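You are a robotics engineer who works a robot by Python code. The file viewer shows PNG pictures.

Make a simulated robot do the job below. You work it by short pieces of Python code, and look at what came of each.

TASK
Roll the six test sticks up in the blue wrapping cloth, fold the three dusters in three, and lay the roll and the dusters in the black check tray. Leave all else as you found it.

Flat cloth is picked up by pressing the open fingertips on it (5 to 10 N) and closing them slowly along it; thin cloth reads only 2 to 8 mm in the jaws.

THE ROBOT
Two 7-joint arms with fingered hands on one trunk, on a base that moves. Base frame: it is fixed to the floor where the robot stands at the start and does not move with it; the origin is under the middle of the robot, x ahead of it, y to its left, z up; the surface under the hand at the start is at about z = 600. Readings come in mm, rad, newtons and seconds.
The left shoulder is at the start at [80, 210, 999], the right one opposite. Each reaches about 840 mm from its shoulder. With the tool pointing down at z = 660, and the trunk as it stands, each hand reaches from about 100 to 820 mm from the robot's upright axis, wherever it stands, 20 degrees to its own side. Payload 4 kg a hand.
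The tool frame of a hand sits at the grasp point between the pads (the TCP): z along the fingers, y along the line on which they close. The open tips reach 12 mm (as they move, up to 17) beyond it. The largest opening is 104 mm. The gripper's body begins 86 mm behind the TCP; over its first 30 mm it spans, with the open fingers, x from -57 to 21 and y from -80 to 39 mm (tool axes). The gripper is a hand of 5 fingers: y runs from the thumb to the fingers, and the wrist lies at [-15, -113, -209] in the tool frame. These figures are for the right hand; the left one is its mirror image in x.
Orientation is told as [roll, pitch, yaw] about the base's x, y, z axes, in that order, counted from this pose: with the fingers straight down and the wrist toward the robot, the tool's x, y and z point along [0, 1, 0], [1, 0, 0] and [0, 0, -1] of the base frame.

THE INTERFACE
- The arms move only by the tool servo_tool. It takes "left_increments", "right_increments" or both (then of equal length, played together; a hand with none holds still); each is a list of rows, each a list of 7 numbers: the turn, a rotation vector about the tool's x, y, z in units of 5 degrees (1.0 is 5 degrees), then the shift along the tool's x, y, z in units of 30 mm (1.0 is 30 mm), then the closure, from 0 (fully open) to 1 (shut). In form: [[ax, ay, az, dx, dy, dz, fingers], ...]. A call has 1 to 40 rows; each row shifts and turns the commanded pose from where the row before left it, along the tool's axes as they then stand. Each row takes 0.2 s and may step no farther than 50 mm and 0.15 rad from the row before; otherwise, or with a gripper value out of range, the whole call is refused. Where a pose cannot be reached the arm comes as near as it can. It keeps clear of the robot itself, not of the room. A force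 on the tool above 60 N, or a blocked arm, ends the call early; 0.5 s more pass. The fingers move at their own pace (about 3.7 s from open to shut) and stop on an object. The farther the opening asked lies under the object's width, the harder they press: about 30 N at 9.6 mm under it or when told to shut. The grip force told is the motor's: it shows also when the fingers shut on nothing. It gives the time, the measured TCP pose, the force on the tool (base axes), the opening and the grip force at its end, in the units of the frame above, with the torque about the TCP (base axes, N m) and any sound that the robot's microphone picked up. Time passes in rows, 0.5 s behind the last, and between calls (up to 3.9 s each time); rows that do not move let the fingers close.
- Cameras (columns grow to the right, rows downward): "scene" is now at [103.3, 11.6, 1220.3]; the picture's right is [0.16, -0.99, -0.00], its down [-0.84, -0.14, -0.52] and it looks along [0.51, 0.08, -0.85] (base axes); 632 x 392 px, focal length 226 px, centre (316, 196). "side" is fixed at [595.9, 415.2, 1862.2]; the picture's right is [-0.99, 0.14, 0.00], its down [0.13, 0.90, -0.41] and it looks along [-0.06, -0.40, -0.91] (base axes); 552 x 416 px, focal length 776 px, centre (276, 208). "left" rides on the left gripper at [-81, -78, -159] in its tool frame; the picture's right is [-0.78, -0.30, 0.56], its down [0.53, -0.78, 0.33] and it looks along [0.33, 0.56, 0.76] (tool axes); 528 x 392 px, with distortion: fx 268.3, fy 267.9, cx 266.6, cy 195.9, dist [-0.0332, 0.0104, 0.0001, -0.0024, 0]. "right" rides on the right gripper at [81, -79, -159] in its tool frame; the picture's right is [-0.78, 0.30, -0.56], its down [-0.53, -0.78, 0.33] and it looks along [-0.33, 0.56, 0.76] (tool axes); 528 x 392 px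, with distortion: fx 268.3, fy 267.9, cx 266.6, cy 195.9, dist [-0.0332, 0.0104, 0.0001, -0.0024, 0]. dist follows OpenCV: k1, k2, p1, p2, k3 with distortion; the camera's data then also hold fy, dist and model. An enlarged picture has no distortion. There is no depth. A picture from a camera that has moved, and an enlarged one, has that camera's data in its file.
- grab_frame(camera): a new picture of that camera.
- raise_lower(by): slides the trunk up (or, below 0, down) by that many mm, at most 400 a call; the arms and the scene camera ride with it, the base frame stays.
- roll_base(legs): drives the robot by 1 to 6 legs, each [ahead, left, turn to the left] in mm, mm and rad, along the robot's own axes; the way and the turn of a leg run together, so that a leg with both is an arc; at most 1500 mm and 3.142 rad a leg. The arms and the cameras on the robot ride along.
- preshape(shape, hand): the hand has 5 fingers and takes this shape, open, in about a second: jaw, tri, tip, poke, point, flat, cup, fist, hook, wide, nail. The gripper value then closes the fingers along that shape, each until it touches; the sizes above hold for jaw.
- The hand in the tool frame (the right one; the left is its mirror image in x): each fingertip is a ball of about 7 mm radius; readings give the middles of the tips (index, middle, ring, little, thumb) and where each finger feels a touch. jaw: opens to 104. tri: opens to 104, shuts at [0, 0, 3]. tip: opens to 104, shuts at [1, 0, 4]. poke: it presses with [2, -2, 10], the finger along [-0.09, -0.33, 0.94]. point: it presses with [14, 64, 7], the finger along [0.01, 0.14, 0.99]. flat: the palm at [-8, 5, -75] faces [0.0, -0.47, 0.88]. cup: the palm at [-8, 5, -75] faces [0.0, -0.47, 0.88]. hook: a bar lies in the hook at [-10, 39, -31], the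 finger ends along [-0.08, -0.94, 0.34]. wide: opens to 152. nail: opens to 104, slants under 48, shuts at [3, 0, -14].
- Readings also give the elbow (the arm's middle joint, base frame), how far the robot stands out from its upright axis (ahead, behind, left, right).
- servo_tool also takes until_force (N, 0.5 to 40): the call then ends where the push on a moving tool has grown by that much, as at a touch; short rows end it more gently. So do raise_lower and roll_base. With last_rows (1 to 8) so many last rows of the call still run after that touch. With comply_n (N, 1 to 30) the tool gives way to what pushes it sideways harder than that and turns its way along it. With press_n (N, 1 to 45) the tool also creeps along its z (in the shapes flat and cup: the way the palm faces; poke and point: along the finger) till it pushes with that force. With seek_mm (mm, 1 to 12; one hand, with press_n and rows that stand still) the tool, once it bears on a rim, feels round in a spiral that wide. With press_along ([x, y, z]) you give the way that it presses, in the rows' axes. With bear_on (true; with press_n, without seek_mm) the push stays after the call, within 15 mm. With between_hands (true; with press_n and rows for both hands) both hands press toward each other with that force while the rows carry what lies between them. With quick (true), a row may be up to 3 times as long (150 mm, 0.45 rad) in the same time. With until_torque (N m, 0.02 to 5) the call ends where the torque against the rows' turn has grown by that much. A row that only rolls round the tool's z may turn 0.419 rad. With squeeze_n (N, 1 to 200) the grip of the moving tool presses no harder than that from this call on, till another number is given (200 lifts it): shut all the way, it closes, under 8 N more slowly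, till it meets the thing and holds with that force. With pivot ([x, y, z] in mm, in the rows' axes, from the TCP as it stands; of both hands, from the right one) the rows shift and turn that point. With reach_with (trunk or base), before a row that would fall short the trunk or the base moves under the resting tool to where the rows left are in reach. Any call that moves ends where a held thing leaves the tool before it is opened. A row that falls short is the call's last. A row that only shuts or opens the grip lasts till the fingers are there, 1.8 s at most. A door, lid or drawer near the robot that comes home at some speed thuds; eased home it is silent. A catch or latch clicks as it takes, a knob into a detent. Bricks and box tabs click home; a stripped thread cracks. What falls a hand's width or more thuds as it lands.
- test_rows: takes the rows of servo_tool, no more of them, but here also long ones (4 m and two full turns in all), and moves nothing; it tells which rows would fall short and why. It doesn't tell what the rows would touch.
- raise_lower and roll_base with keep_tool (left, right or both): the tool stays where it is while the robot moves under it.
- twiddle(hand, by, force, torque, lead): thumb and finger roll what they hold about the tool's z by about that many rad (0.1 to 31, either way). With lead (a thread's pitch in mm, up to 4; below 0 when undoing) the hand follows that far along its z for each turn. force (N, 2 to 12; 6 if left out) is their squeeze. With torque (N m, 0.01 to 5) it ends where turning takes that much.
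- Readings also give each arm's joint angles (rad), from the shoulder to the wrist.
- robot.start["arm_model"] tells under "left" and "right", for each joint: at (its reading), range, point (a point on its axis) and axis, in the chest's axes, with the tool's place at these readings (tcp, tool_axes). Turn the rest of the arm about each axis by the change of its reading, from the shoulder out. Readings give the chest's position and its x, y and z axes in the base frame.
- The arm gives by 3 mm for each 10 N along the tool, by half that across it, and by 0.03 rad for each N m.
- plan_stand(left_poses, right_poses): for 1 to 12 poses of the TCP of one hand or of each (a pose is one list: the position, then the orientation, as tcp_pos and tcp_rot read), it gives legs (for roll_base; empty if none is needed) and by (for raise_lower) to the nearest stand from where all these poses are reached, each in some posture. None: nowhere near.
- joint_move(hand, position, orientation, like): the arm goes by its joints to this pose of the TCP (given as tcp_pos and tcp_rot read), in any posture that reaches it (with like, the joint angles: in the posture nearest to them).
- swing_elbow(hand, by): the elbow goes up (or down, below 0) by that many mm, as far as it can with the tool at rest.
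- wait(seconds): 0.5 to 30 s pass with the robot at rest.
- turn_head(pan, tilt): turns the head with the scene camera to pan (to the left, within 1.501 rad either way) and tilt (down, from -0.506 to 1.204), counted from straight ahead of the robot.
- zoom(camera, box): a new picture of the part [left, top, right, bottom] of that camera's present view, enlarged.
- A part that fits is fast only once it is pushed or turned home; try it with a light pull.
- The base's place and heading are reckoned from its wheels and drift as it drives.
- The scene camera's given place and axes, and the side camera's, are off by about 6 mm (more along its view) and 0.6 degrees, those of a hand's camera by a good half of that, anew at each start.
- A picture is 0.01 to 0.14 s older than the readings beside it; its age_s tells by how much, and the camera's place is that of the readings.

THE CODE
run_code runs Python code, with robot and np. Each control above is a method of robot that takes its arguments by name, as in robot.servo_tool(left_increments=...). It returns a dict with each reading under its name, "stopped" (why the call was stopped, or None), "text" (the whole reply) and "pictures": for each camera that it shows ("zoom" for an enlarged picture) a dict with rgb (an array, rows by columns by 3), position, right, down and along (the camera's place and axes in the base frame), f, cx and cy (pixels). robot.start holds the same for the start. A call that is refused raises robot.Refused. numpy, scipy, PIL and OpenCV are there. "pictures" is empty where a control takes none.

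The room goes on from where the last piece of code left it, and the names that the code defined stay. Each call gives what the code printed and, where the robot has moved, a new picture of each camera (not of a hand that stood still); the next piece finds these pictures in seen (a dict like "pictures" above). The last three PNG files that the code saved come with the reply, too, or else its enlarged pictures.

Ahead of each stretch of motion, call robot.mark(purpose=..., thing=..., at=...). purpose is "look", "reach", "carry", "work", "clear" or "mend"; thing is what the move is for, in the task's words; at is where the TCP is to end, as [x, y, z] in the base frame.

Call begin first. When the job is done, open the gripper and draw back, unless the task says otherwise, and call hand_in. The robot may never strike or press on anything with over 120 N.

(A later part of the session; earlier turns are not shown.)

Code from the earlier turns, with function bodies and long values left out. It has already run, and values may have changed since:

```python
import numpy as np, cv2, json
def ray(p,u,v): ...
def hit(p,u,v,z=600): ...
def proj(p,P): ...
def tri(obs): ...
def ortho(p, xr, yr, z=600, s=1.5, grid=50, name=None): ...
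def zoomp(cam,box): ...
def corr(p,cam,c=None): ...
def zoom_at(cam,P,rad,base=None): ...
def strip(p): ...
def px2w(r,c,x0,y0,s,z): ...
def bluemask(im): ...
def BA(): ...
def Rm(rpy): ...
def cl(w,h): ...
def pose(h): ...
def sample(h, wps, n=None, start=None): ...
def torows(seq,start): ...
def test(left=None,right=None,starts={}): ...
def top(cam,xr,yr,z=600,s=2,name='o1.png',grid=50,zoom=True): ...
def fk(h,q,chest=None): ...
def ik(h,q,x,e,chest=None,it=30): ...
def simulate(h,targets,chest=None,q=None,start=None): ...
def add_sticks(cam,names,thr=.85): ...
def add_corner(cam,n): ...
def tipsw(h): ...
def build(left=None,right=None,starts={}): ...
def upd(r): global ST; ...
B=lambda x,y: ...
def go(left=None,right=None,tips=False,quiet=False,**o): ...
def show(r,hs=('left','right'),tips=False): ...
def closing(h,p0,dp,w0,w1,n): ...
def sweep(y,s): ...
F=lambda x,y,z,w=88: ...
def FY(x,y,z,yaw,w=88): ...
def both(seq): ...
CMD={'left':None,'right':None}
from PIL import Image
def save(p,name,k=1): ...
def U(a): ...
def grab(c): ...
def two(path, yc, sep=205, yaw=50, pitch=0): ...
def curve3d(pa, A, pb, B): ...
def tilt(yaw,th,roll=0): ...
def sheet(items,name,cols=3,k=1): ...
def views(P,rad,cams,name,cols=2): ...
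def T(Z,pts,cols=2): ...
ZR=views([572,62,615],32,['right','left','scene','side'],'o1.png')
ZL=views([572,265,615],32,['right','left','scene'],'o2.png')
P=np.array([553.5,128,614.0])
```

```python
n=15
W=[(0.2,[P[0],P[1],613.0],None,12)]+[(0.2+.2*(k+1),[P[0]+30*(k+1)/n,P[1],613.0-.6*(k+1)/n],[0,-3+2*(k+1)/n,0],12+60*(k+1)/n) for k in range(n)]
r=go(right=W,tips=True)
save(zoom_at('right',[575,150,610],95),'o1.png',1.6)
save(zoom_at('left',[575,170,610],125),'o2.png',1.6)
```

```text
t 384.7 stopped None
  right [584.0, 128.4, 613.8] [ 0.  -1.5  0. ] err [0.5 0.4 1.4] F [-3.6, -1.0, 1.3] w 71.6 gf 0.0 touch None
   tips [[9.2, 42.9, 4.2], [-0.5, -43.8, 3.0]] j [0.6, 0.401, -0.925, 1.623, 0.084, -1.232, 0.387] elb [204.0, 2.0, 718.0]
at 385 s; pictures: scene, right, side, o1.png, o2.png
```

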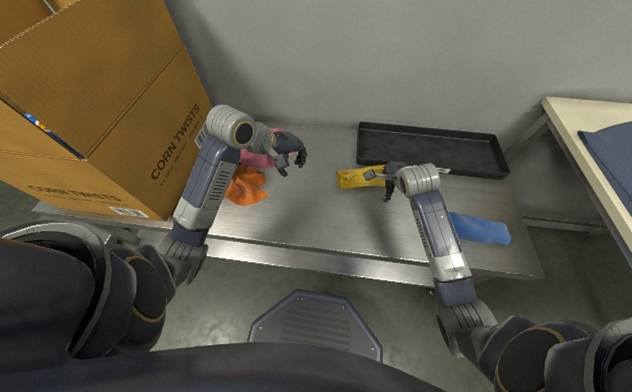

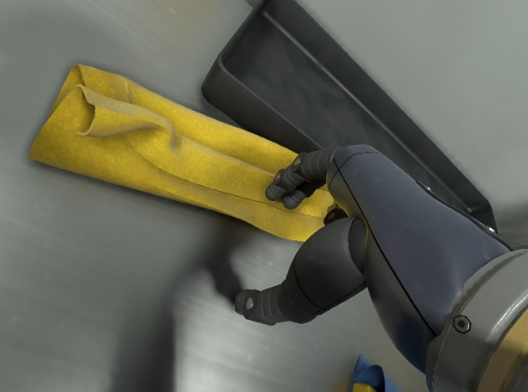

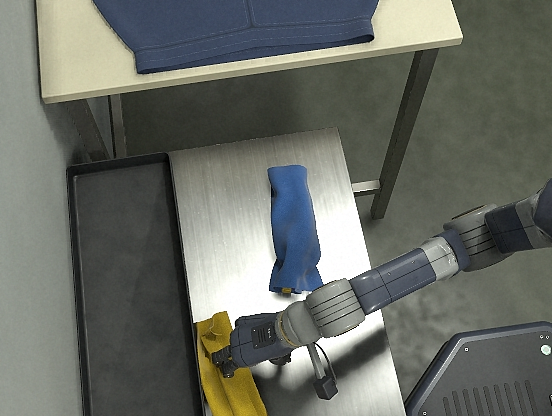

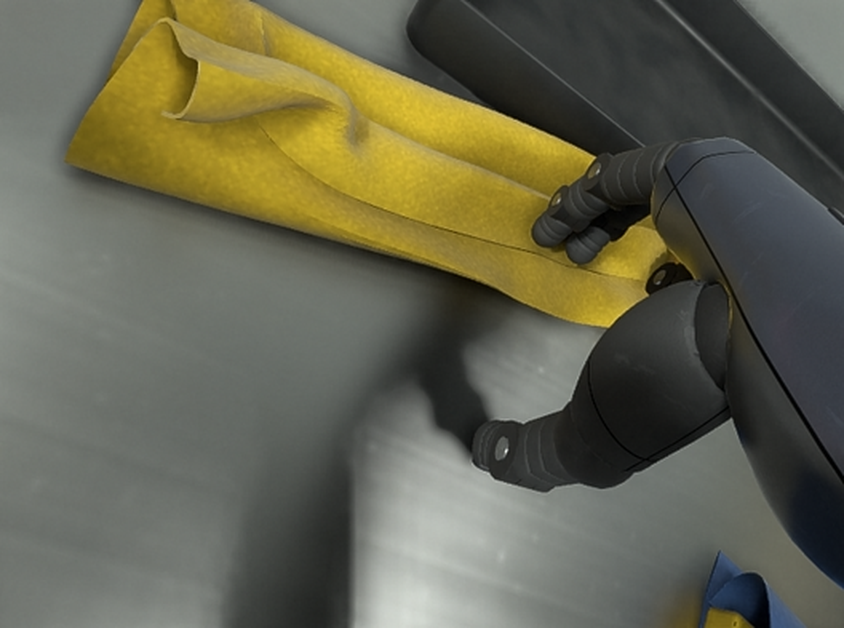

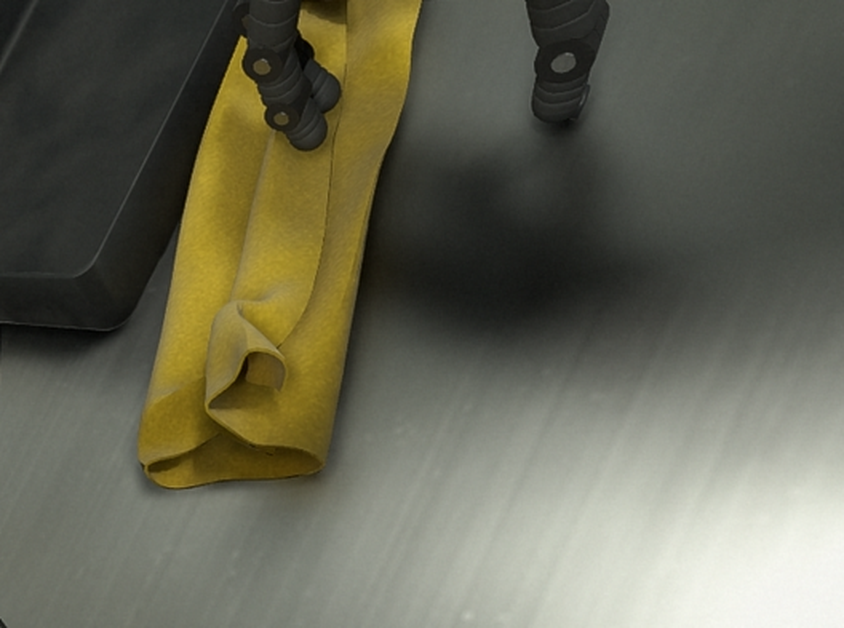

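```python
q2=top('side',(520,720),(10,230),z=608,s=4,name='o1.png',grid=20)
q2=top('left',(520,720),(30,320),z=608,s=4,name='o2.png',grid=20)
q2=top('right',(520,720),(30,320),z=608,s=4,name='o3.png',grid=20)
```

```text
at 385 s; pictures: o1.png, o2.png, o3.png
```

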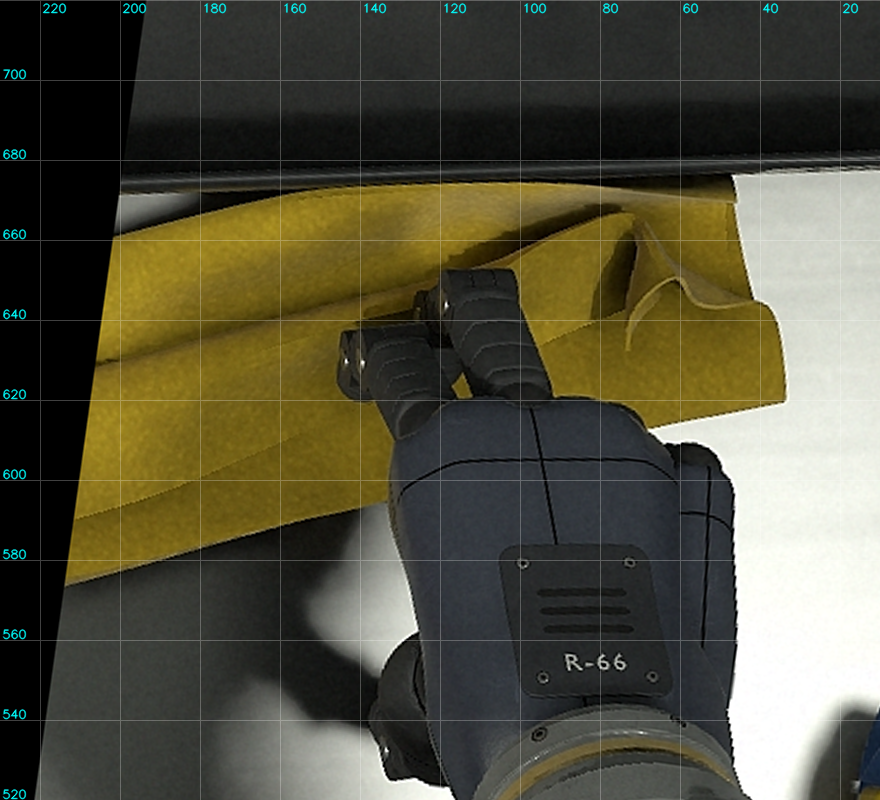

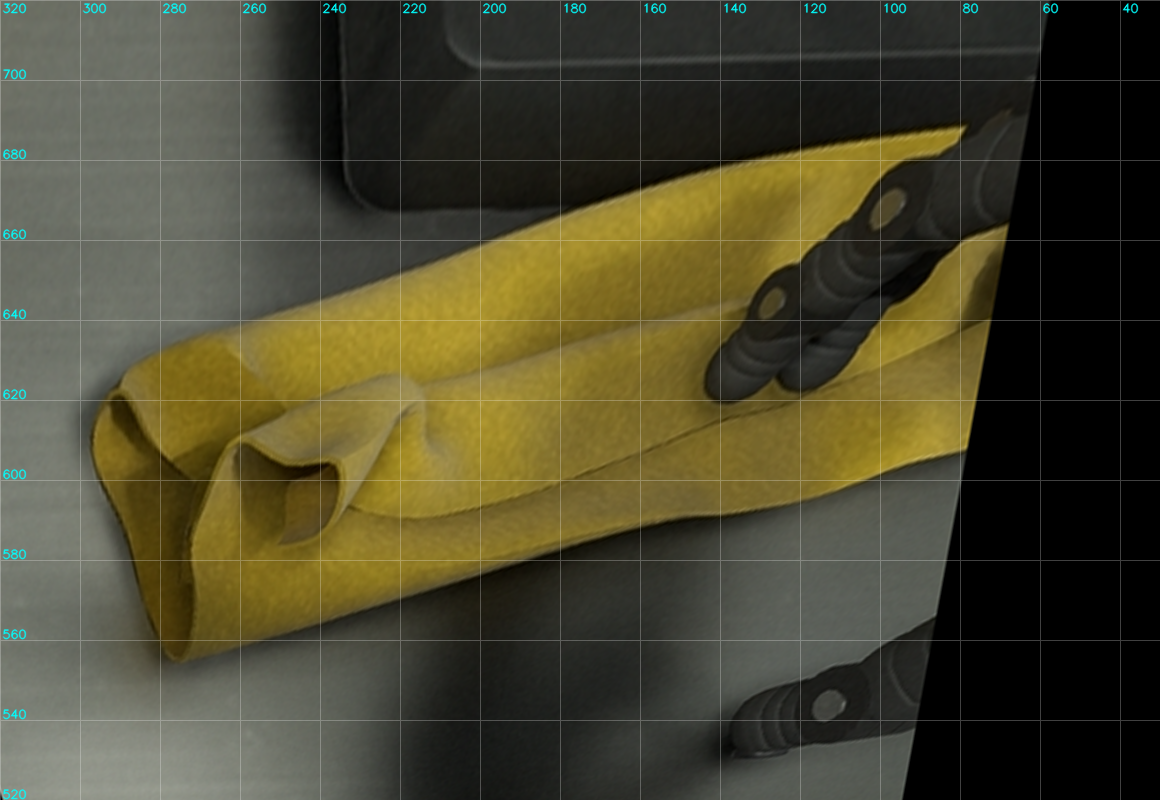

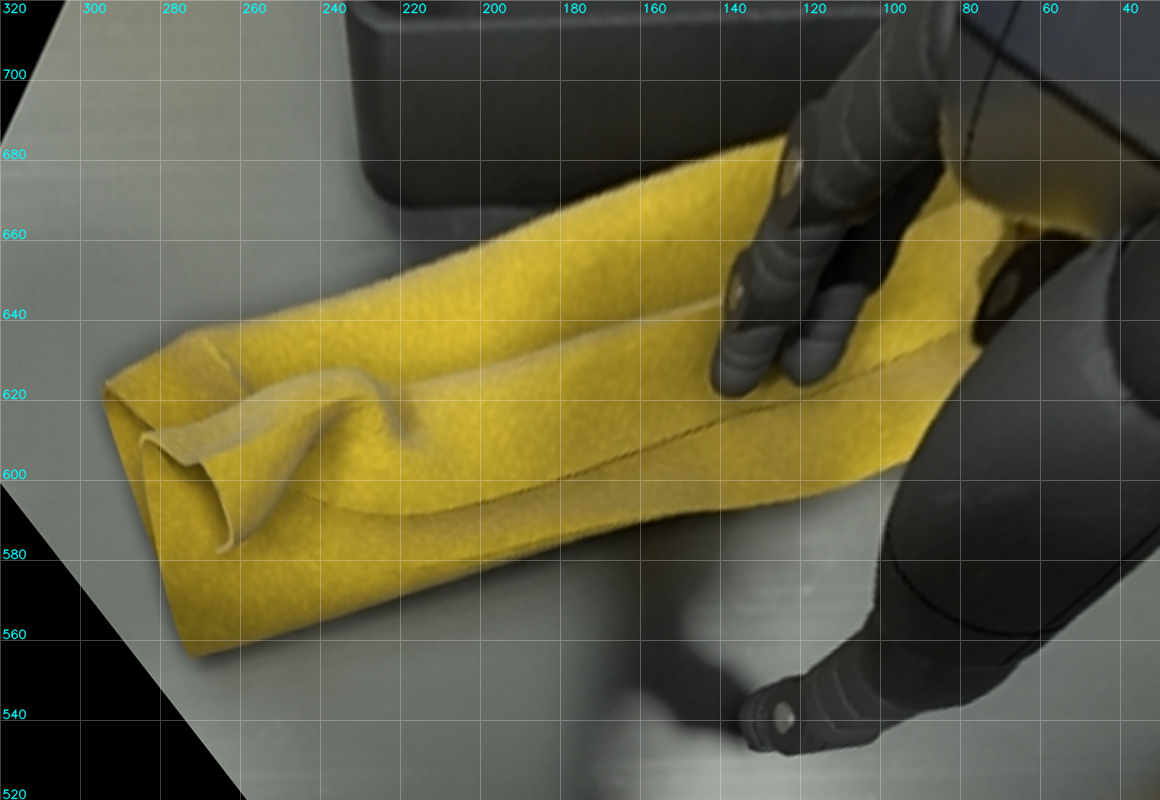

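```python
robot.mark(purpose='mend',thing='yellow duster, back from the tray',at=[522,128,613])
simulate('left',[([530,320,680],[0,-28,-45]),([560,235,630],[0,-28,-45]),([620,130,630],[0,-28,-60])])
r=go(right=[(1.8,[522,128,612.4],[0,-1,0],72)],left=[(1.8,[525,335,690],[0,-20,-40],50)],tips=True)
q2=top('right',(500,680),(30,320),z=608,s=4,name='o2.png',grid=20)
ZL=views([572,262,620],40,['right','left','scene'],'o1.png')
```

```text
[530, 320, 680] [0, -28, -45] err 0.000 elbow [126. 518. 699.] wrist [400. 471. 811.] q [ 0.77  0.09 -0.91  1.83  0.77 -0.97 -0.74]
[560, 235, 630] [0, -28, -45] err 0.000 elbow [179. 541. 706.] wrist [430. 386. 761.] q [ 0.46  0.27 -0.99  1.54  0.62 -0.61 -0.44]
[620, 130, 630] [0, -28, -60] err 0.000 elbow [322. 522. 773.] wrist [534. 309. 761.] q [ 0.05  0.75 -1.01  1.    1.28 -0.45 -0.74]
t 387.1 stopped None
  left [525.2, 333.9, 689.8] [  0.1 -20.1 -40. ] err [ 0.2 -1.1 -0.2] F [0.8, -0.5, 0.6] w 48.9 gf 0.2 touch None
   tips [[-8.1, 32.2, 4.1], [-0.3, -33.0, 2.9]] j [0.695, 0.169, -0.906, 1.916, 0.548, -1.098, -0.435] elb [145.0, 532.0, 701.0]
  right [522.0, 128.2, 614.1] [-0.1 -1.6  0. ] err [0.  0.2 1.7] F [0.9, -0.5, 3.6] w 71.0 gf 0.1 touch None
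   tips [[9.2, 42.9, 4.2], [-0.5, -43.8, 3.0]] j [0.735, 0.131, -0.942, 1.845, -0.045, -1.262, 0.237] elb [135.0, 45.0, 699.0]
at 387 s; pictures: scene, right, left, side, o2.png, o1.png
```

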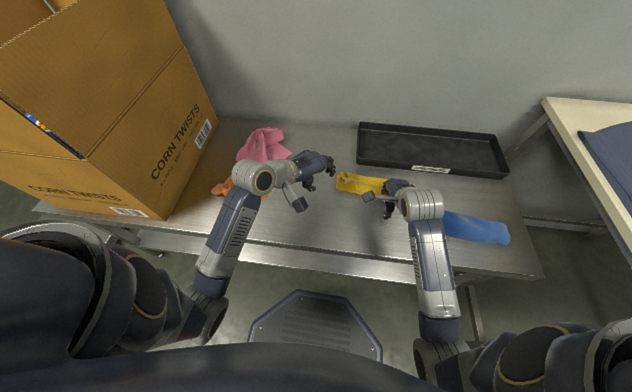

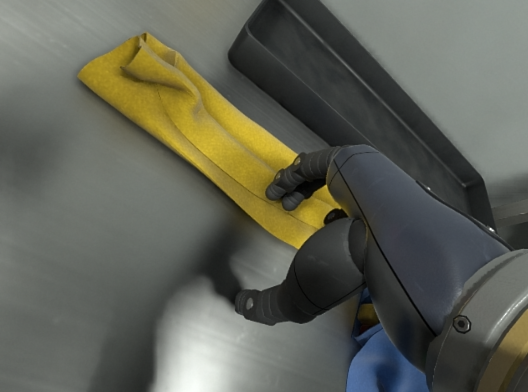

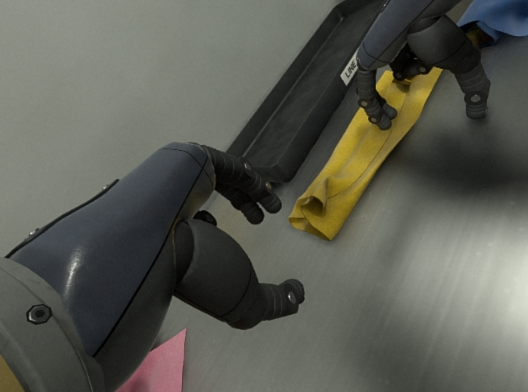

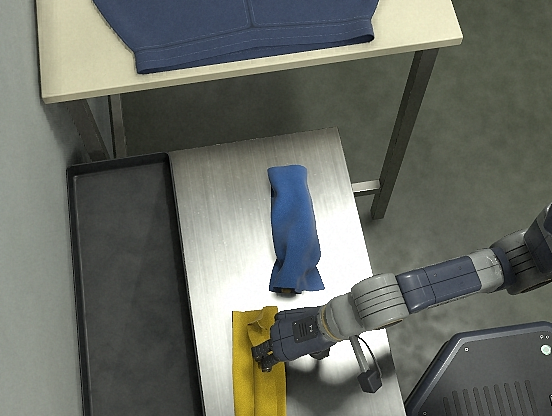

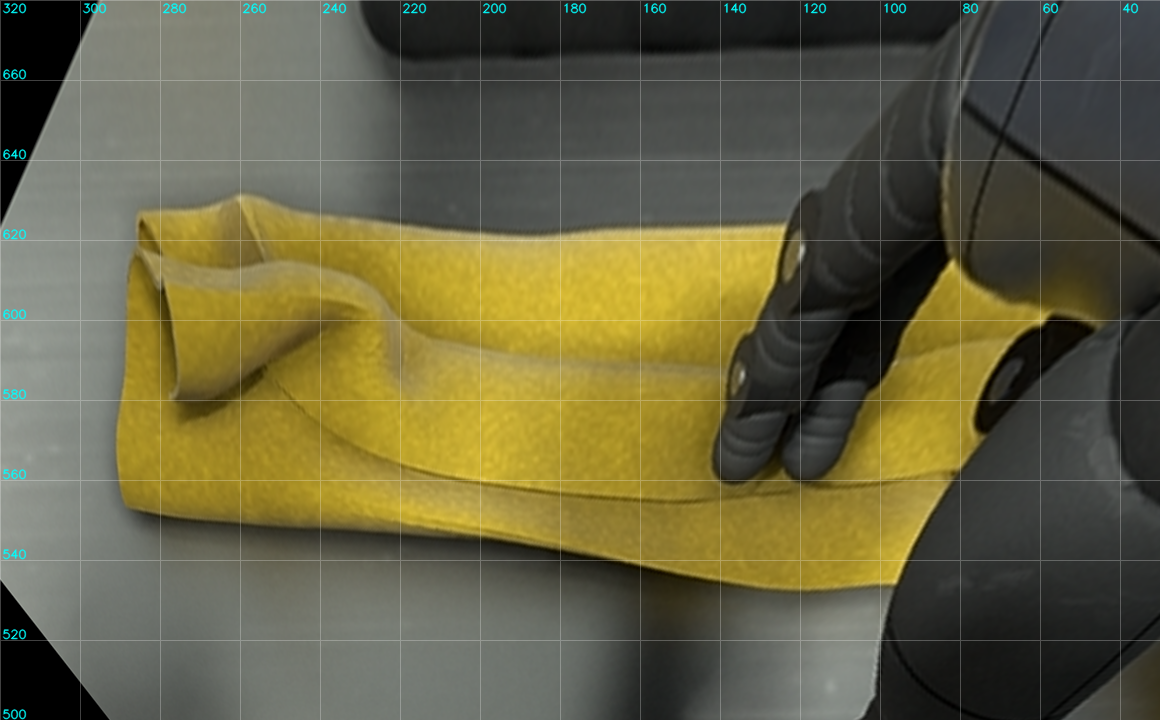

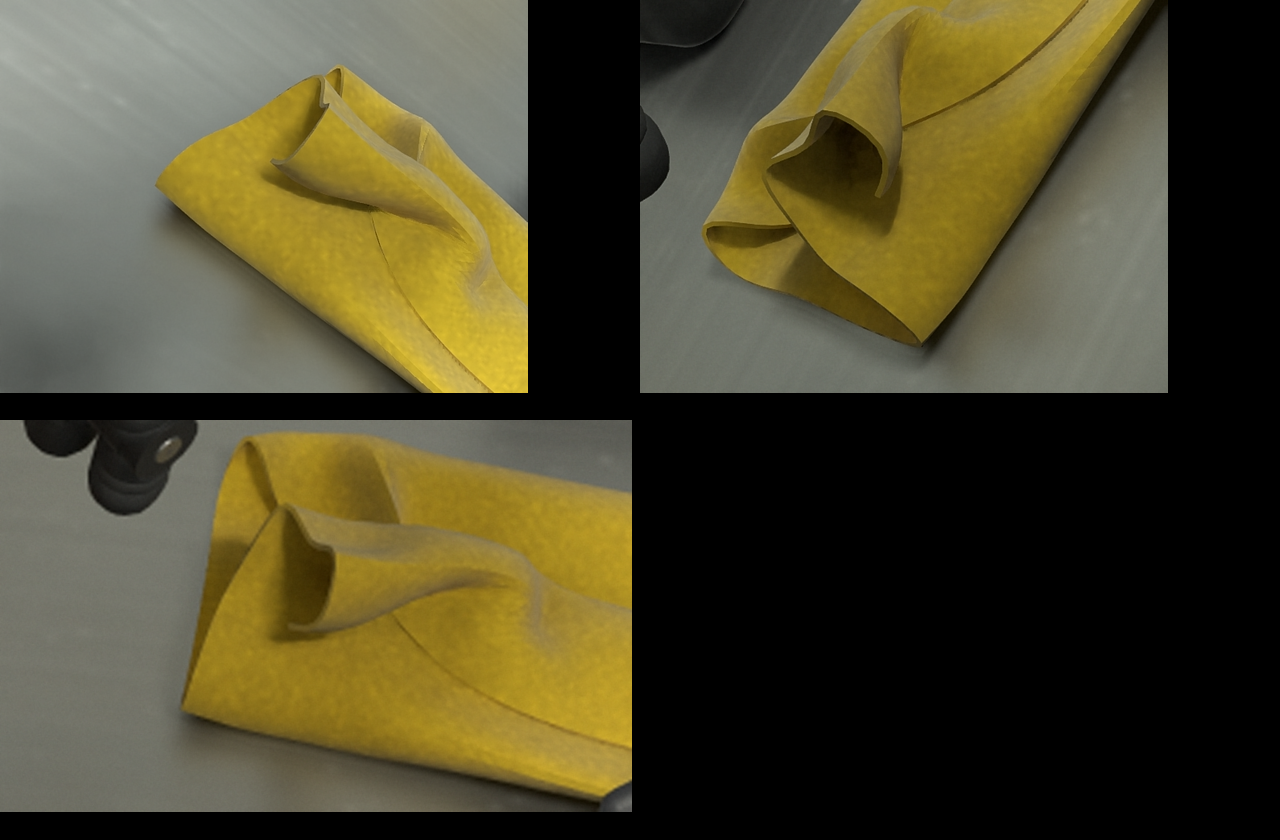

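```python
print('tip',end=' ');T(ZL,[(273,162),(878,197),(289,627)])
print('crest',end=' ');T(ZL,[(328,104),(822,112),(332,548)])
print('J',end=' ');T(ZL,[(320,76),(766,172),(286,505)])
def TH(P,e,off):  # TCP that puts the tool point off at P
    return np.array(P,float)-Rm(np.radians(e))@np.array(off,float)
th=[0,-33,3]
e1=[0,-28,-50];e2=[0,-28,-70]
Lw=[(1.0,TH([542,282,640],e1,th),e1,50),(1.6,TH([552,274,620],e1,th),e1),(2.4,TH([578,266,619],e1,th),e1),(3.2,TH([603,256,616],[0,-28,-60],th),[0,-28,-60]),(4.0,TH([612,228,613],e2,th),e2)]
test(Lw,None,CMD);
```

```text
tip [565.4 270.4 624.8] [0.2 0.2 0.3]
crest [571.3 264.5 644.2] [0.3 0.6 0.4]
J [588.8 274.5 633.2] [0.5 0.6 0.5]
every row is in reach
left fingertips at the last pose, as now bent (base frame): [[625.0, 170.0, 643.0], [640.0, 176.0, 643.0], [634.0, 241.0, 678.0], [644.0, 248.0, 683.0], [612.0, 228.0, 613.0]]
at 387 s; pictures: scene, side
```

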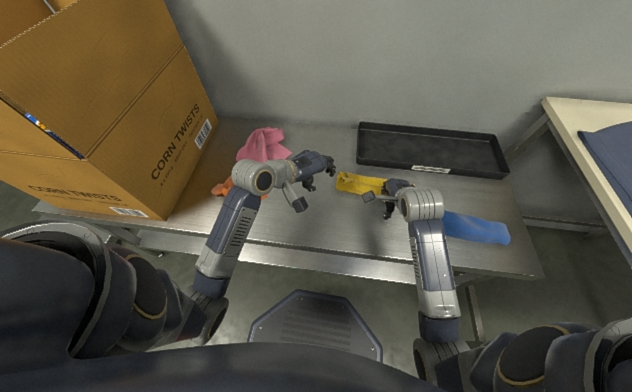

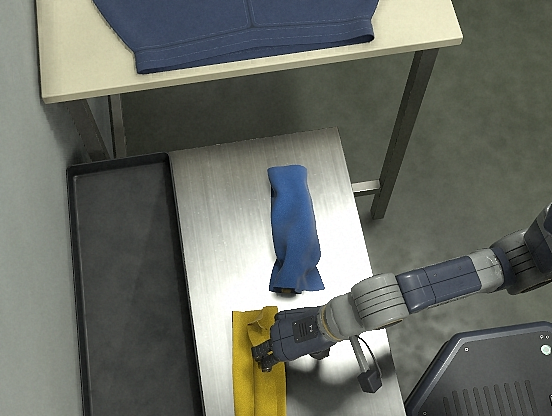

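```python
e1=[0,-30,-75];e2=[0,-30,-70]
Lw=[(1.2,TH([570,312,636],e1,th),e1,50),(1.8,TH([575,288,625],e1,th),e1),(2.6,TH([578,258,623],e1,th),e1),(3.4,TH([597,243,619],e1,th),e1),(4.2,TH([614,226,614],e2,th),e2)]
robot.mark(purpose='mend',thing='yellow duster, turned-back hem',at=Lw[-1][1].round().tolist())
r=go(left=Lw,tips=True)
save(zoom_at('right',[585,220,615],80),'o1.png',1.6)
save(zoom_at('left',[585,220,615],80),'o2.png',1.6)
```

```text
t 391.9 stopped None
  left [623.8, 199.8, 633.4] [  0.1 -30.  -70.2] err [ 0.5 -0.8  0.3] F [1.7, -0.1, 1.3] w 48.9 gf 0.1 touch None
   tips [[-8.1, 32.2, 4.1], [-0.3, -33.0, 2.9]] j [0.175, 0.707, -0.824, 0.969, 1.567, -0.794, -1.255] elb [305.0, 542.0, 762.0]
at 392 s; pictures: scene, left, side, o1.png, o2.png
```

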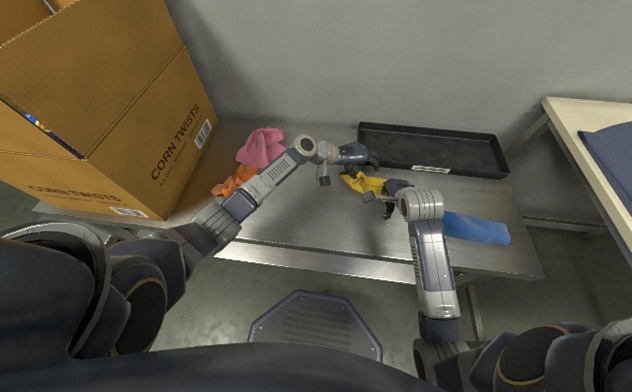

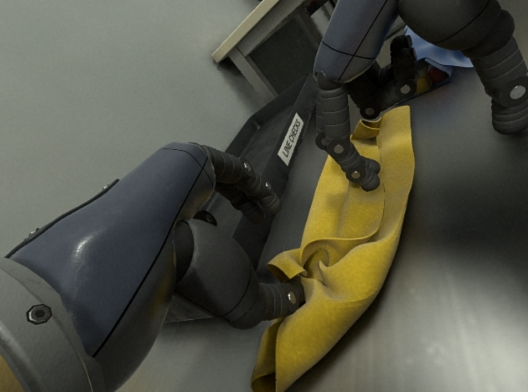

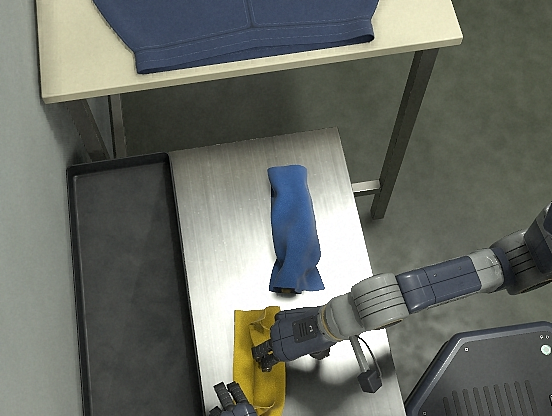

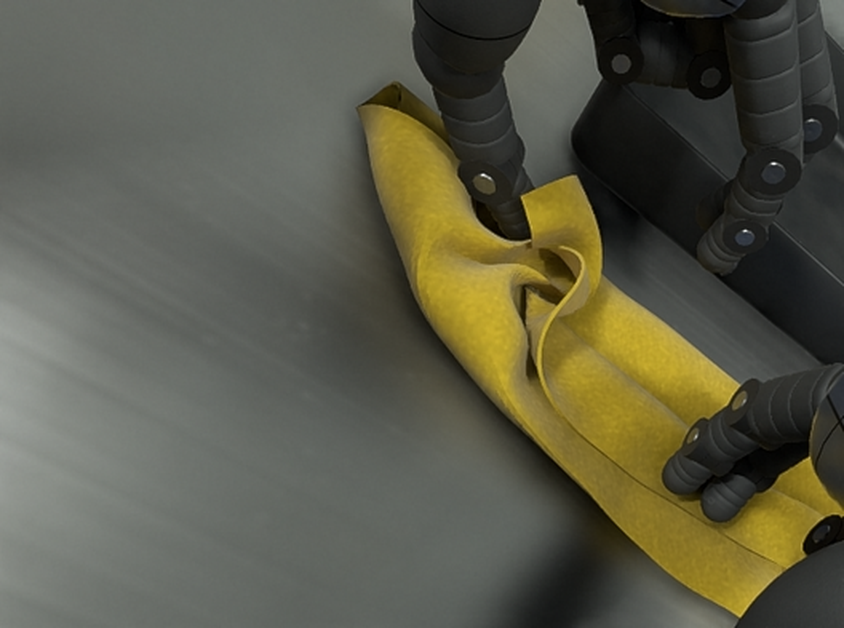

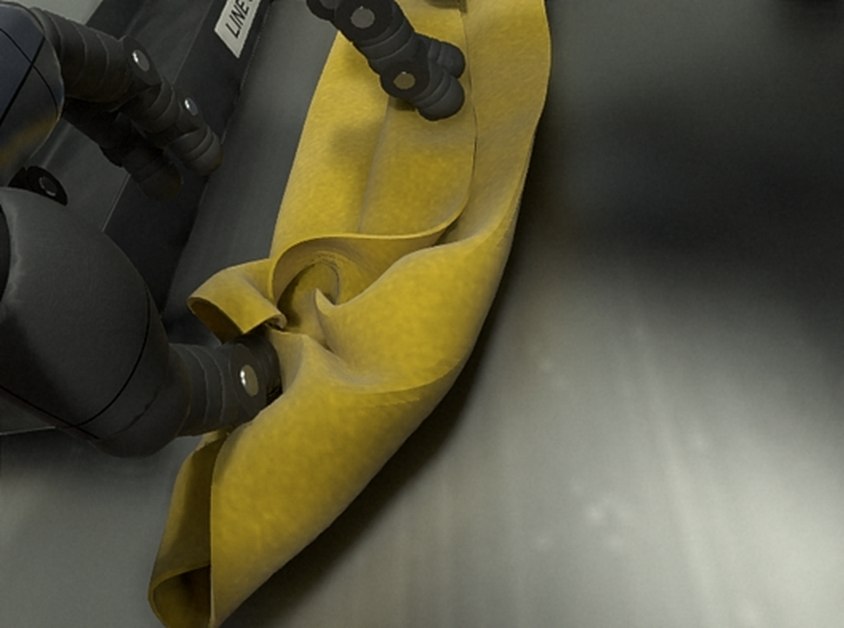

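```python
ZL=views([612,215,625],35,['right','left','scene'],'o1.png')
print(tipsw('left'))
q2=top('scene',(520,680),(30,320),z=615,s=4,name='o2.png',grid=20)
```

```text
[[626.33493385 168.89045927 645.94728664]
 [642.39354088 175.06234063 645.77693202]
 [635.87571435 240.5901199  679.13361172]
 [645.090848   247.73440379 682.16189829]
 [614.33069191 225.2157937  614.37712863]]
at 392 s; pictures: o1.png, o2.png
```

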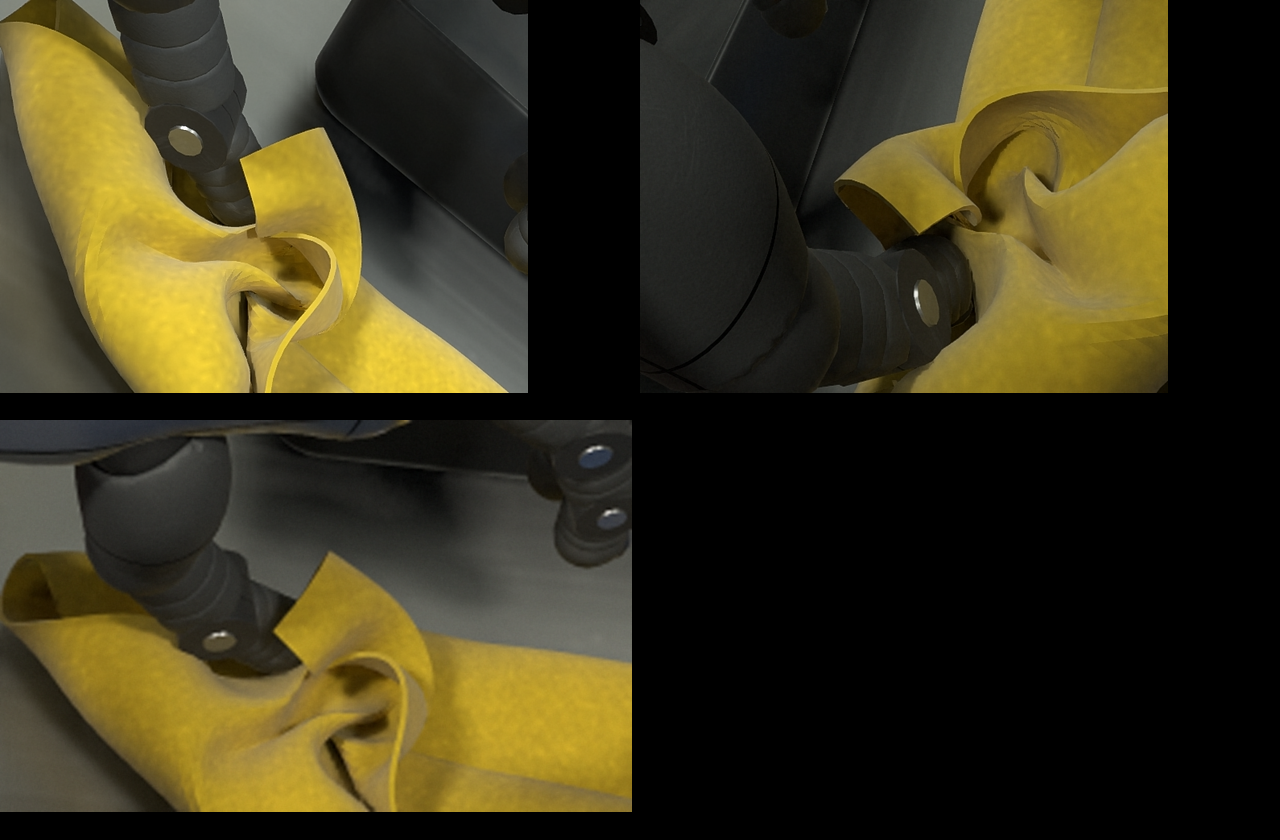

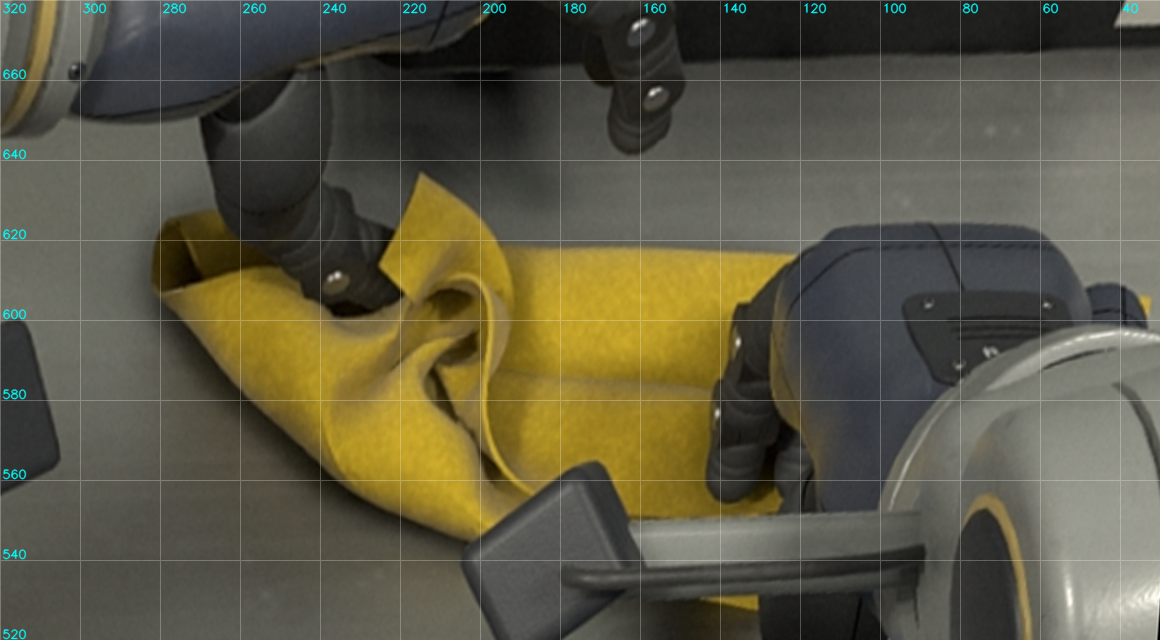

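```python
print('tip',end=' ');T(ZL,[(241,159),(919,234),(275,632)])
print('crest',end=' ');T(ZL,[(323,128),(836,185),(330,552)])
print('edge low',end=' ');T(ZL,[(257,237),(968,207),(311,673)])
print('curl',end=' ');T(ZL,[(333,265),(985,103),(400,672)])
curve3d(ZL[0],[(335,155),(350,190),(360,230),(358,280)],ZL[1],[(836-640,185),(870-640,152),(900-640,133),(930-640,126),(958-640,124),(975-640,105),(1000-640,92)])
```

```text
tip [602.8 226.9 629.2] [0.5 0.3 0.5]
crest [620.6 217.7 634.8] [0.4 0.3 0.4]
edge low [600.8 216.7 619.4] [1.3 1.3 0.7]
curl [596.6 200.8 628.4] [0.1 0.7 0.6]
[619.8 212.8 632.6] 0.02 [340.8 268.8]
[617.3 206.2 630. ] 0.02 [387.2 232. ]
[615.1 199.6 625.1] 0.02 [438.4 208. ]
[607.5 193.9 619.9] 0.0 [523.2 182.4]
at 392 s; pictures: none, as the robot has not moved
```

```python
p0=CMD['left'][0].copy(); p1=np.array([611,216,627.])
W=closing('left',p0,p1-p0,50,14,8)+[(2.4,None,None,0)]
r=go(left=W,tips=True,squeeze_n=14)
ZL=views([612,215,625],35,['right','left','scene'],'o1.png')
```

```text
t 395.2 stopped None
  left [611.6, 215.3, 627.3] [  0.1 -30.  -70.2] err [ 0.6 -0.7  0.3] F [0.5, 0.4, 1.9] w 5.9 gf 14.0 touch None
   tips [[-8.5, 8.0, 3.7], [-0.8, -3.5, 0.4]] j [0.239, 0.653, -0.834, 1.031, 1.538, -0.822, -1.26] elb [289.0, 550.0, 752.0]
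at 395 s; pictures: scene, left, side, o1.png
```

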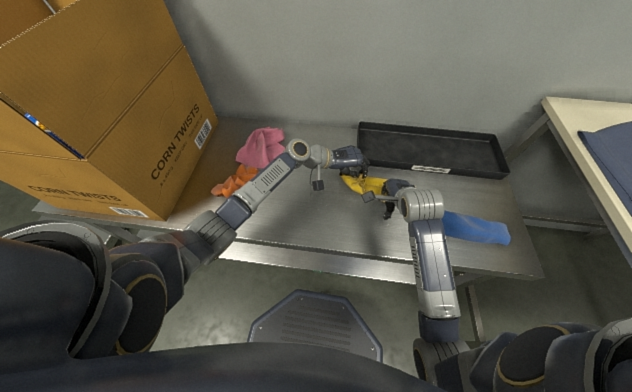

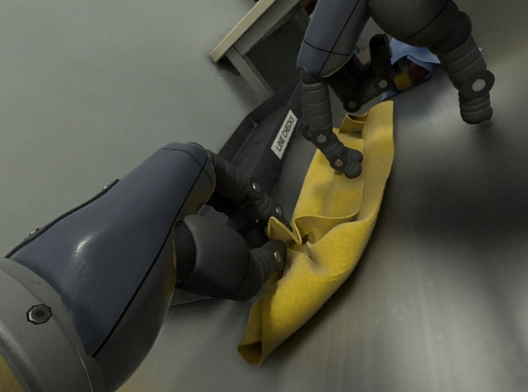

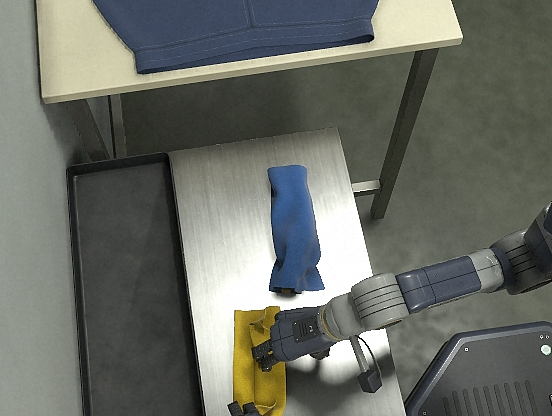

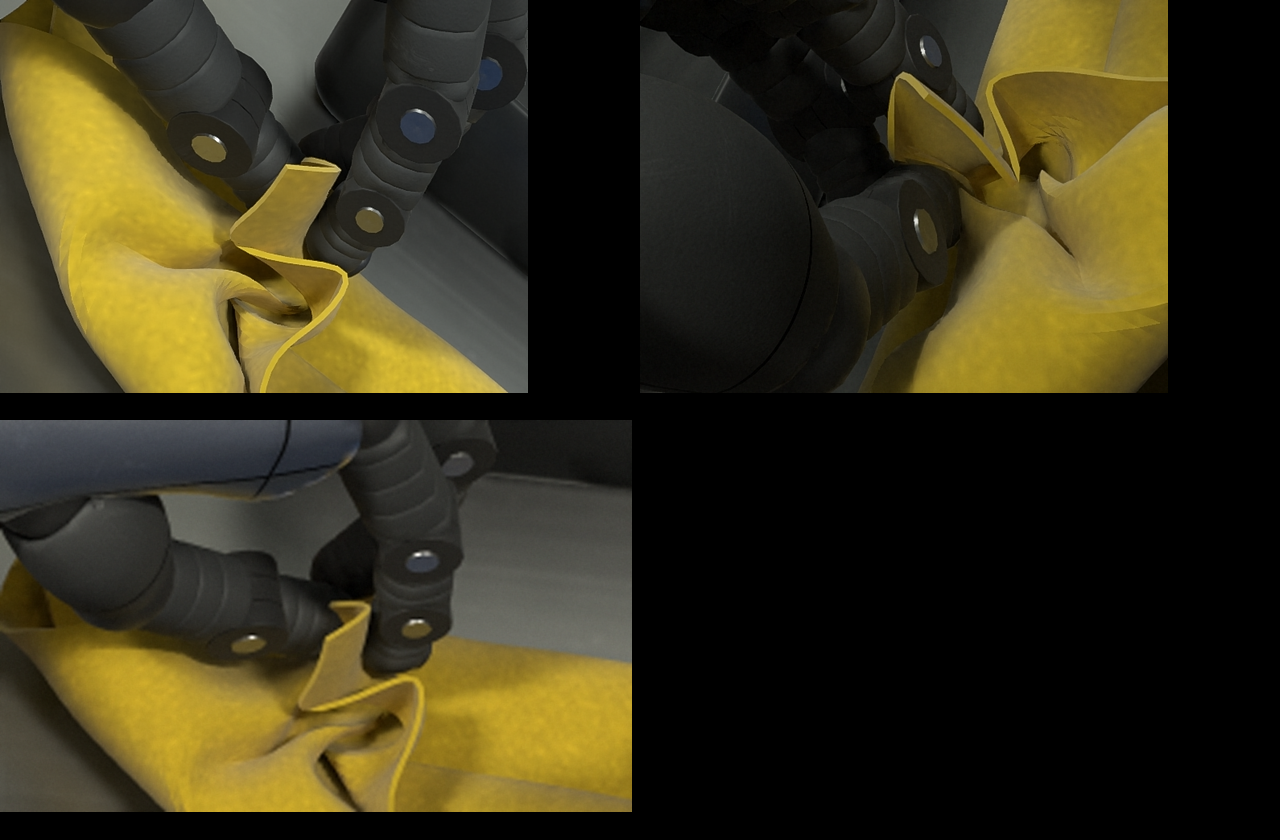

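```python
robot.mark(purpose='mend',thing='yellow duster, draw the corner out',at=[578,260,662])
r=go(left=[(0.8,[602,232,645],[0,-25,-66],0),(1.8,[578,260,662],[0,-15,-55])],tips=True)
save(zoom_at('right',[585,220,625],85),'o1.png',1.6)
save(zoom_at('left',[585,200,615],100),'o2.png',1.6)
save(zoom_at('scene',[575,200,620],110),'o3.png',1.6)
```

```text
t 397.6 stopped None
  left [578.5, 258.9, 662.0] [ -0.2 -15.  -55.2] err [ 0.5 -1.1  0. ] F [-0.3, 0.1, -1.5] w 1.4 gf 14.2 touch None
   tips [[-8.6, 5.2, 3.8], [0.0, -4.6, 0.7]] j [0.426, 0.62, -1.012, 1.482, 0.859, -0.953, -0.405] elb [269.0, 579.0, 748.0]
at 398 s; pictures: scene, left, side, o1.png, o2.png, o3.png
```

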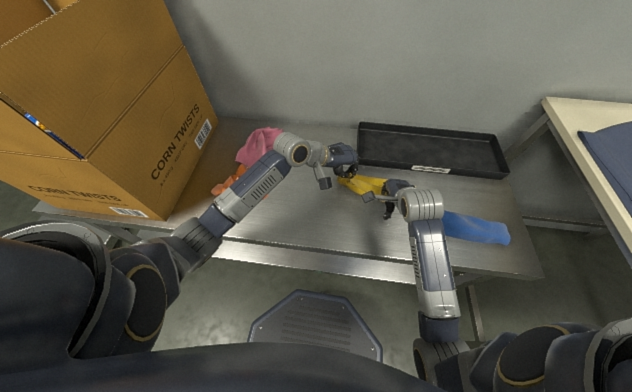

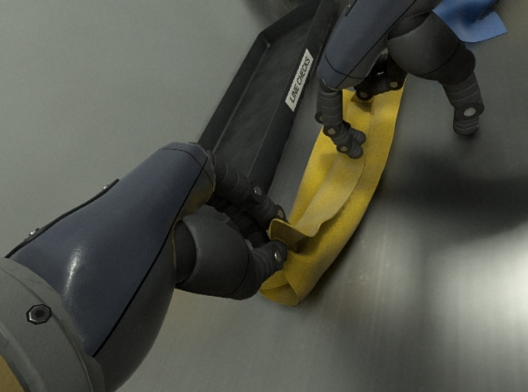

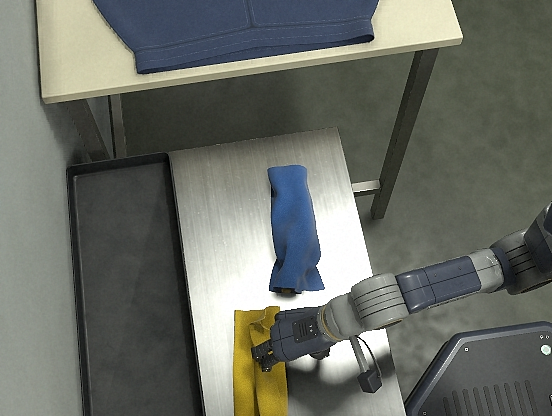

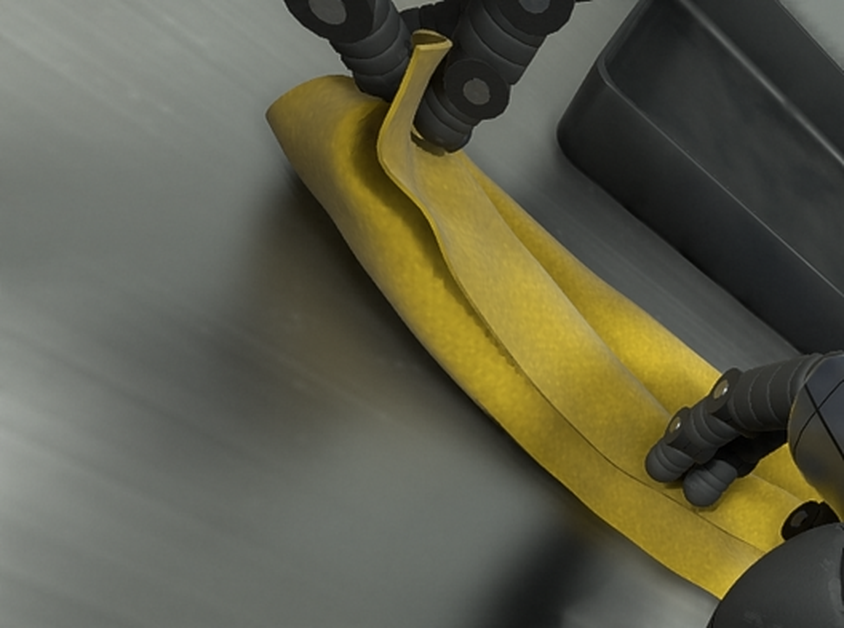

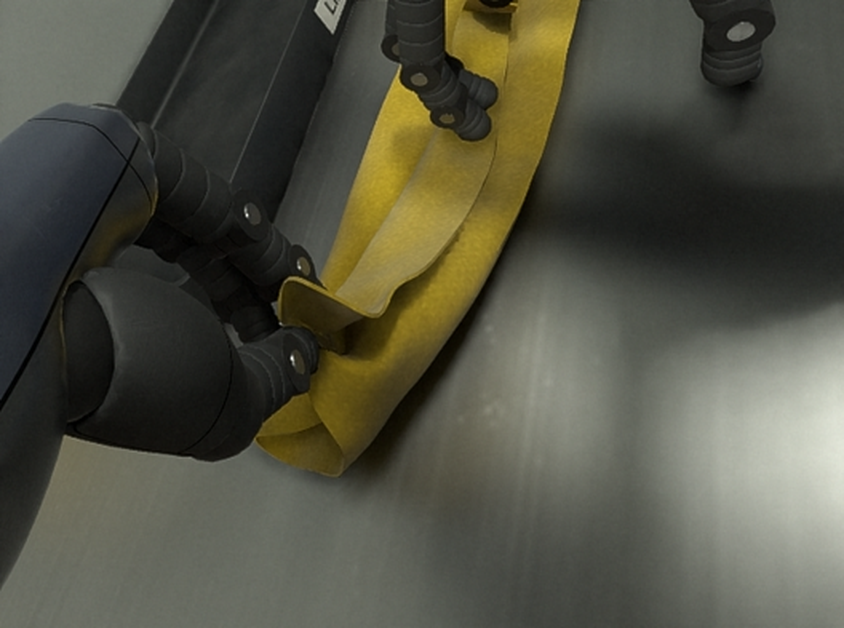

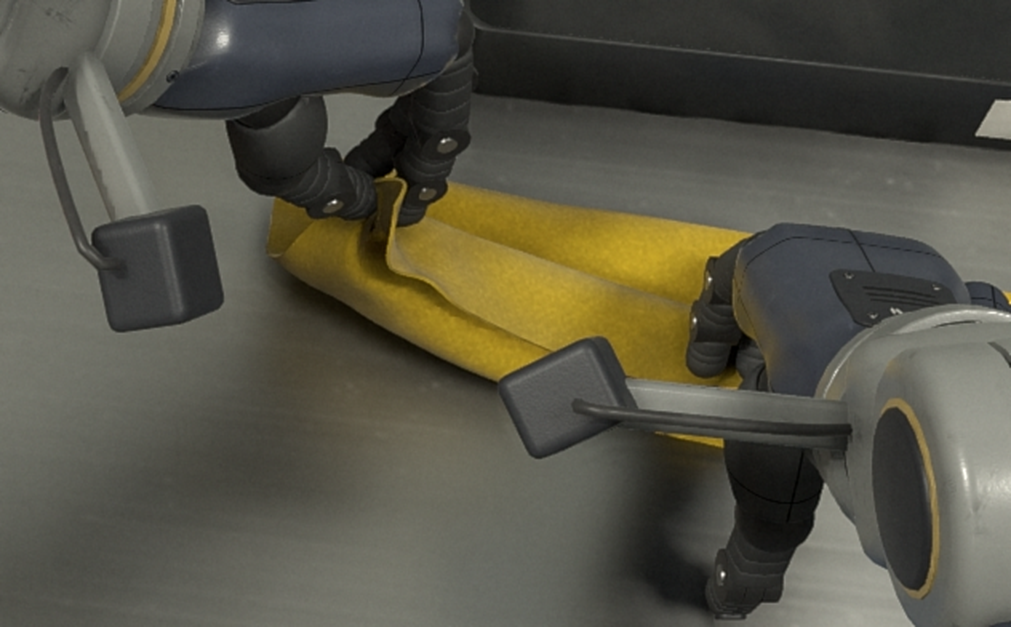

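```python
robot.mark(purpose='mend',thing='yellow duster, right corner of the hem',at=[555,62,655])
r=go(right=[(0.6,[524,126,640],[0,0,3],60),(2.0,[553,60,657],[0,0,45],20)],tips=True)
ZR=views([572,62,615],32,['right','left','scene','side'],'o1.png')
```

```text
t 400.1 stopped None
  right [552.6, 60.0, 657.1] [ 0.   0.1 45. ] err [-0.4  0.   0.1] F [-2.1, 1.1, -0.3] w 18.9 gf 0.0 touch None
   tips [[9.5, 17.1, 4.4], [0.1, -18.3, 3.0]] j [0.901, 0.583, -0.867, 1.581, 0.881, -1.443, -0.674] elb [209.0, -55.0, 742.0]
at 400 s; pictures: scene, right, side, o1.png
```

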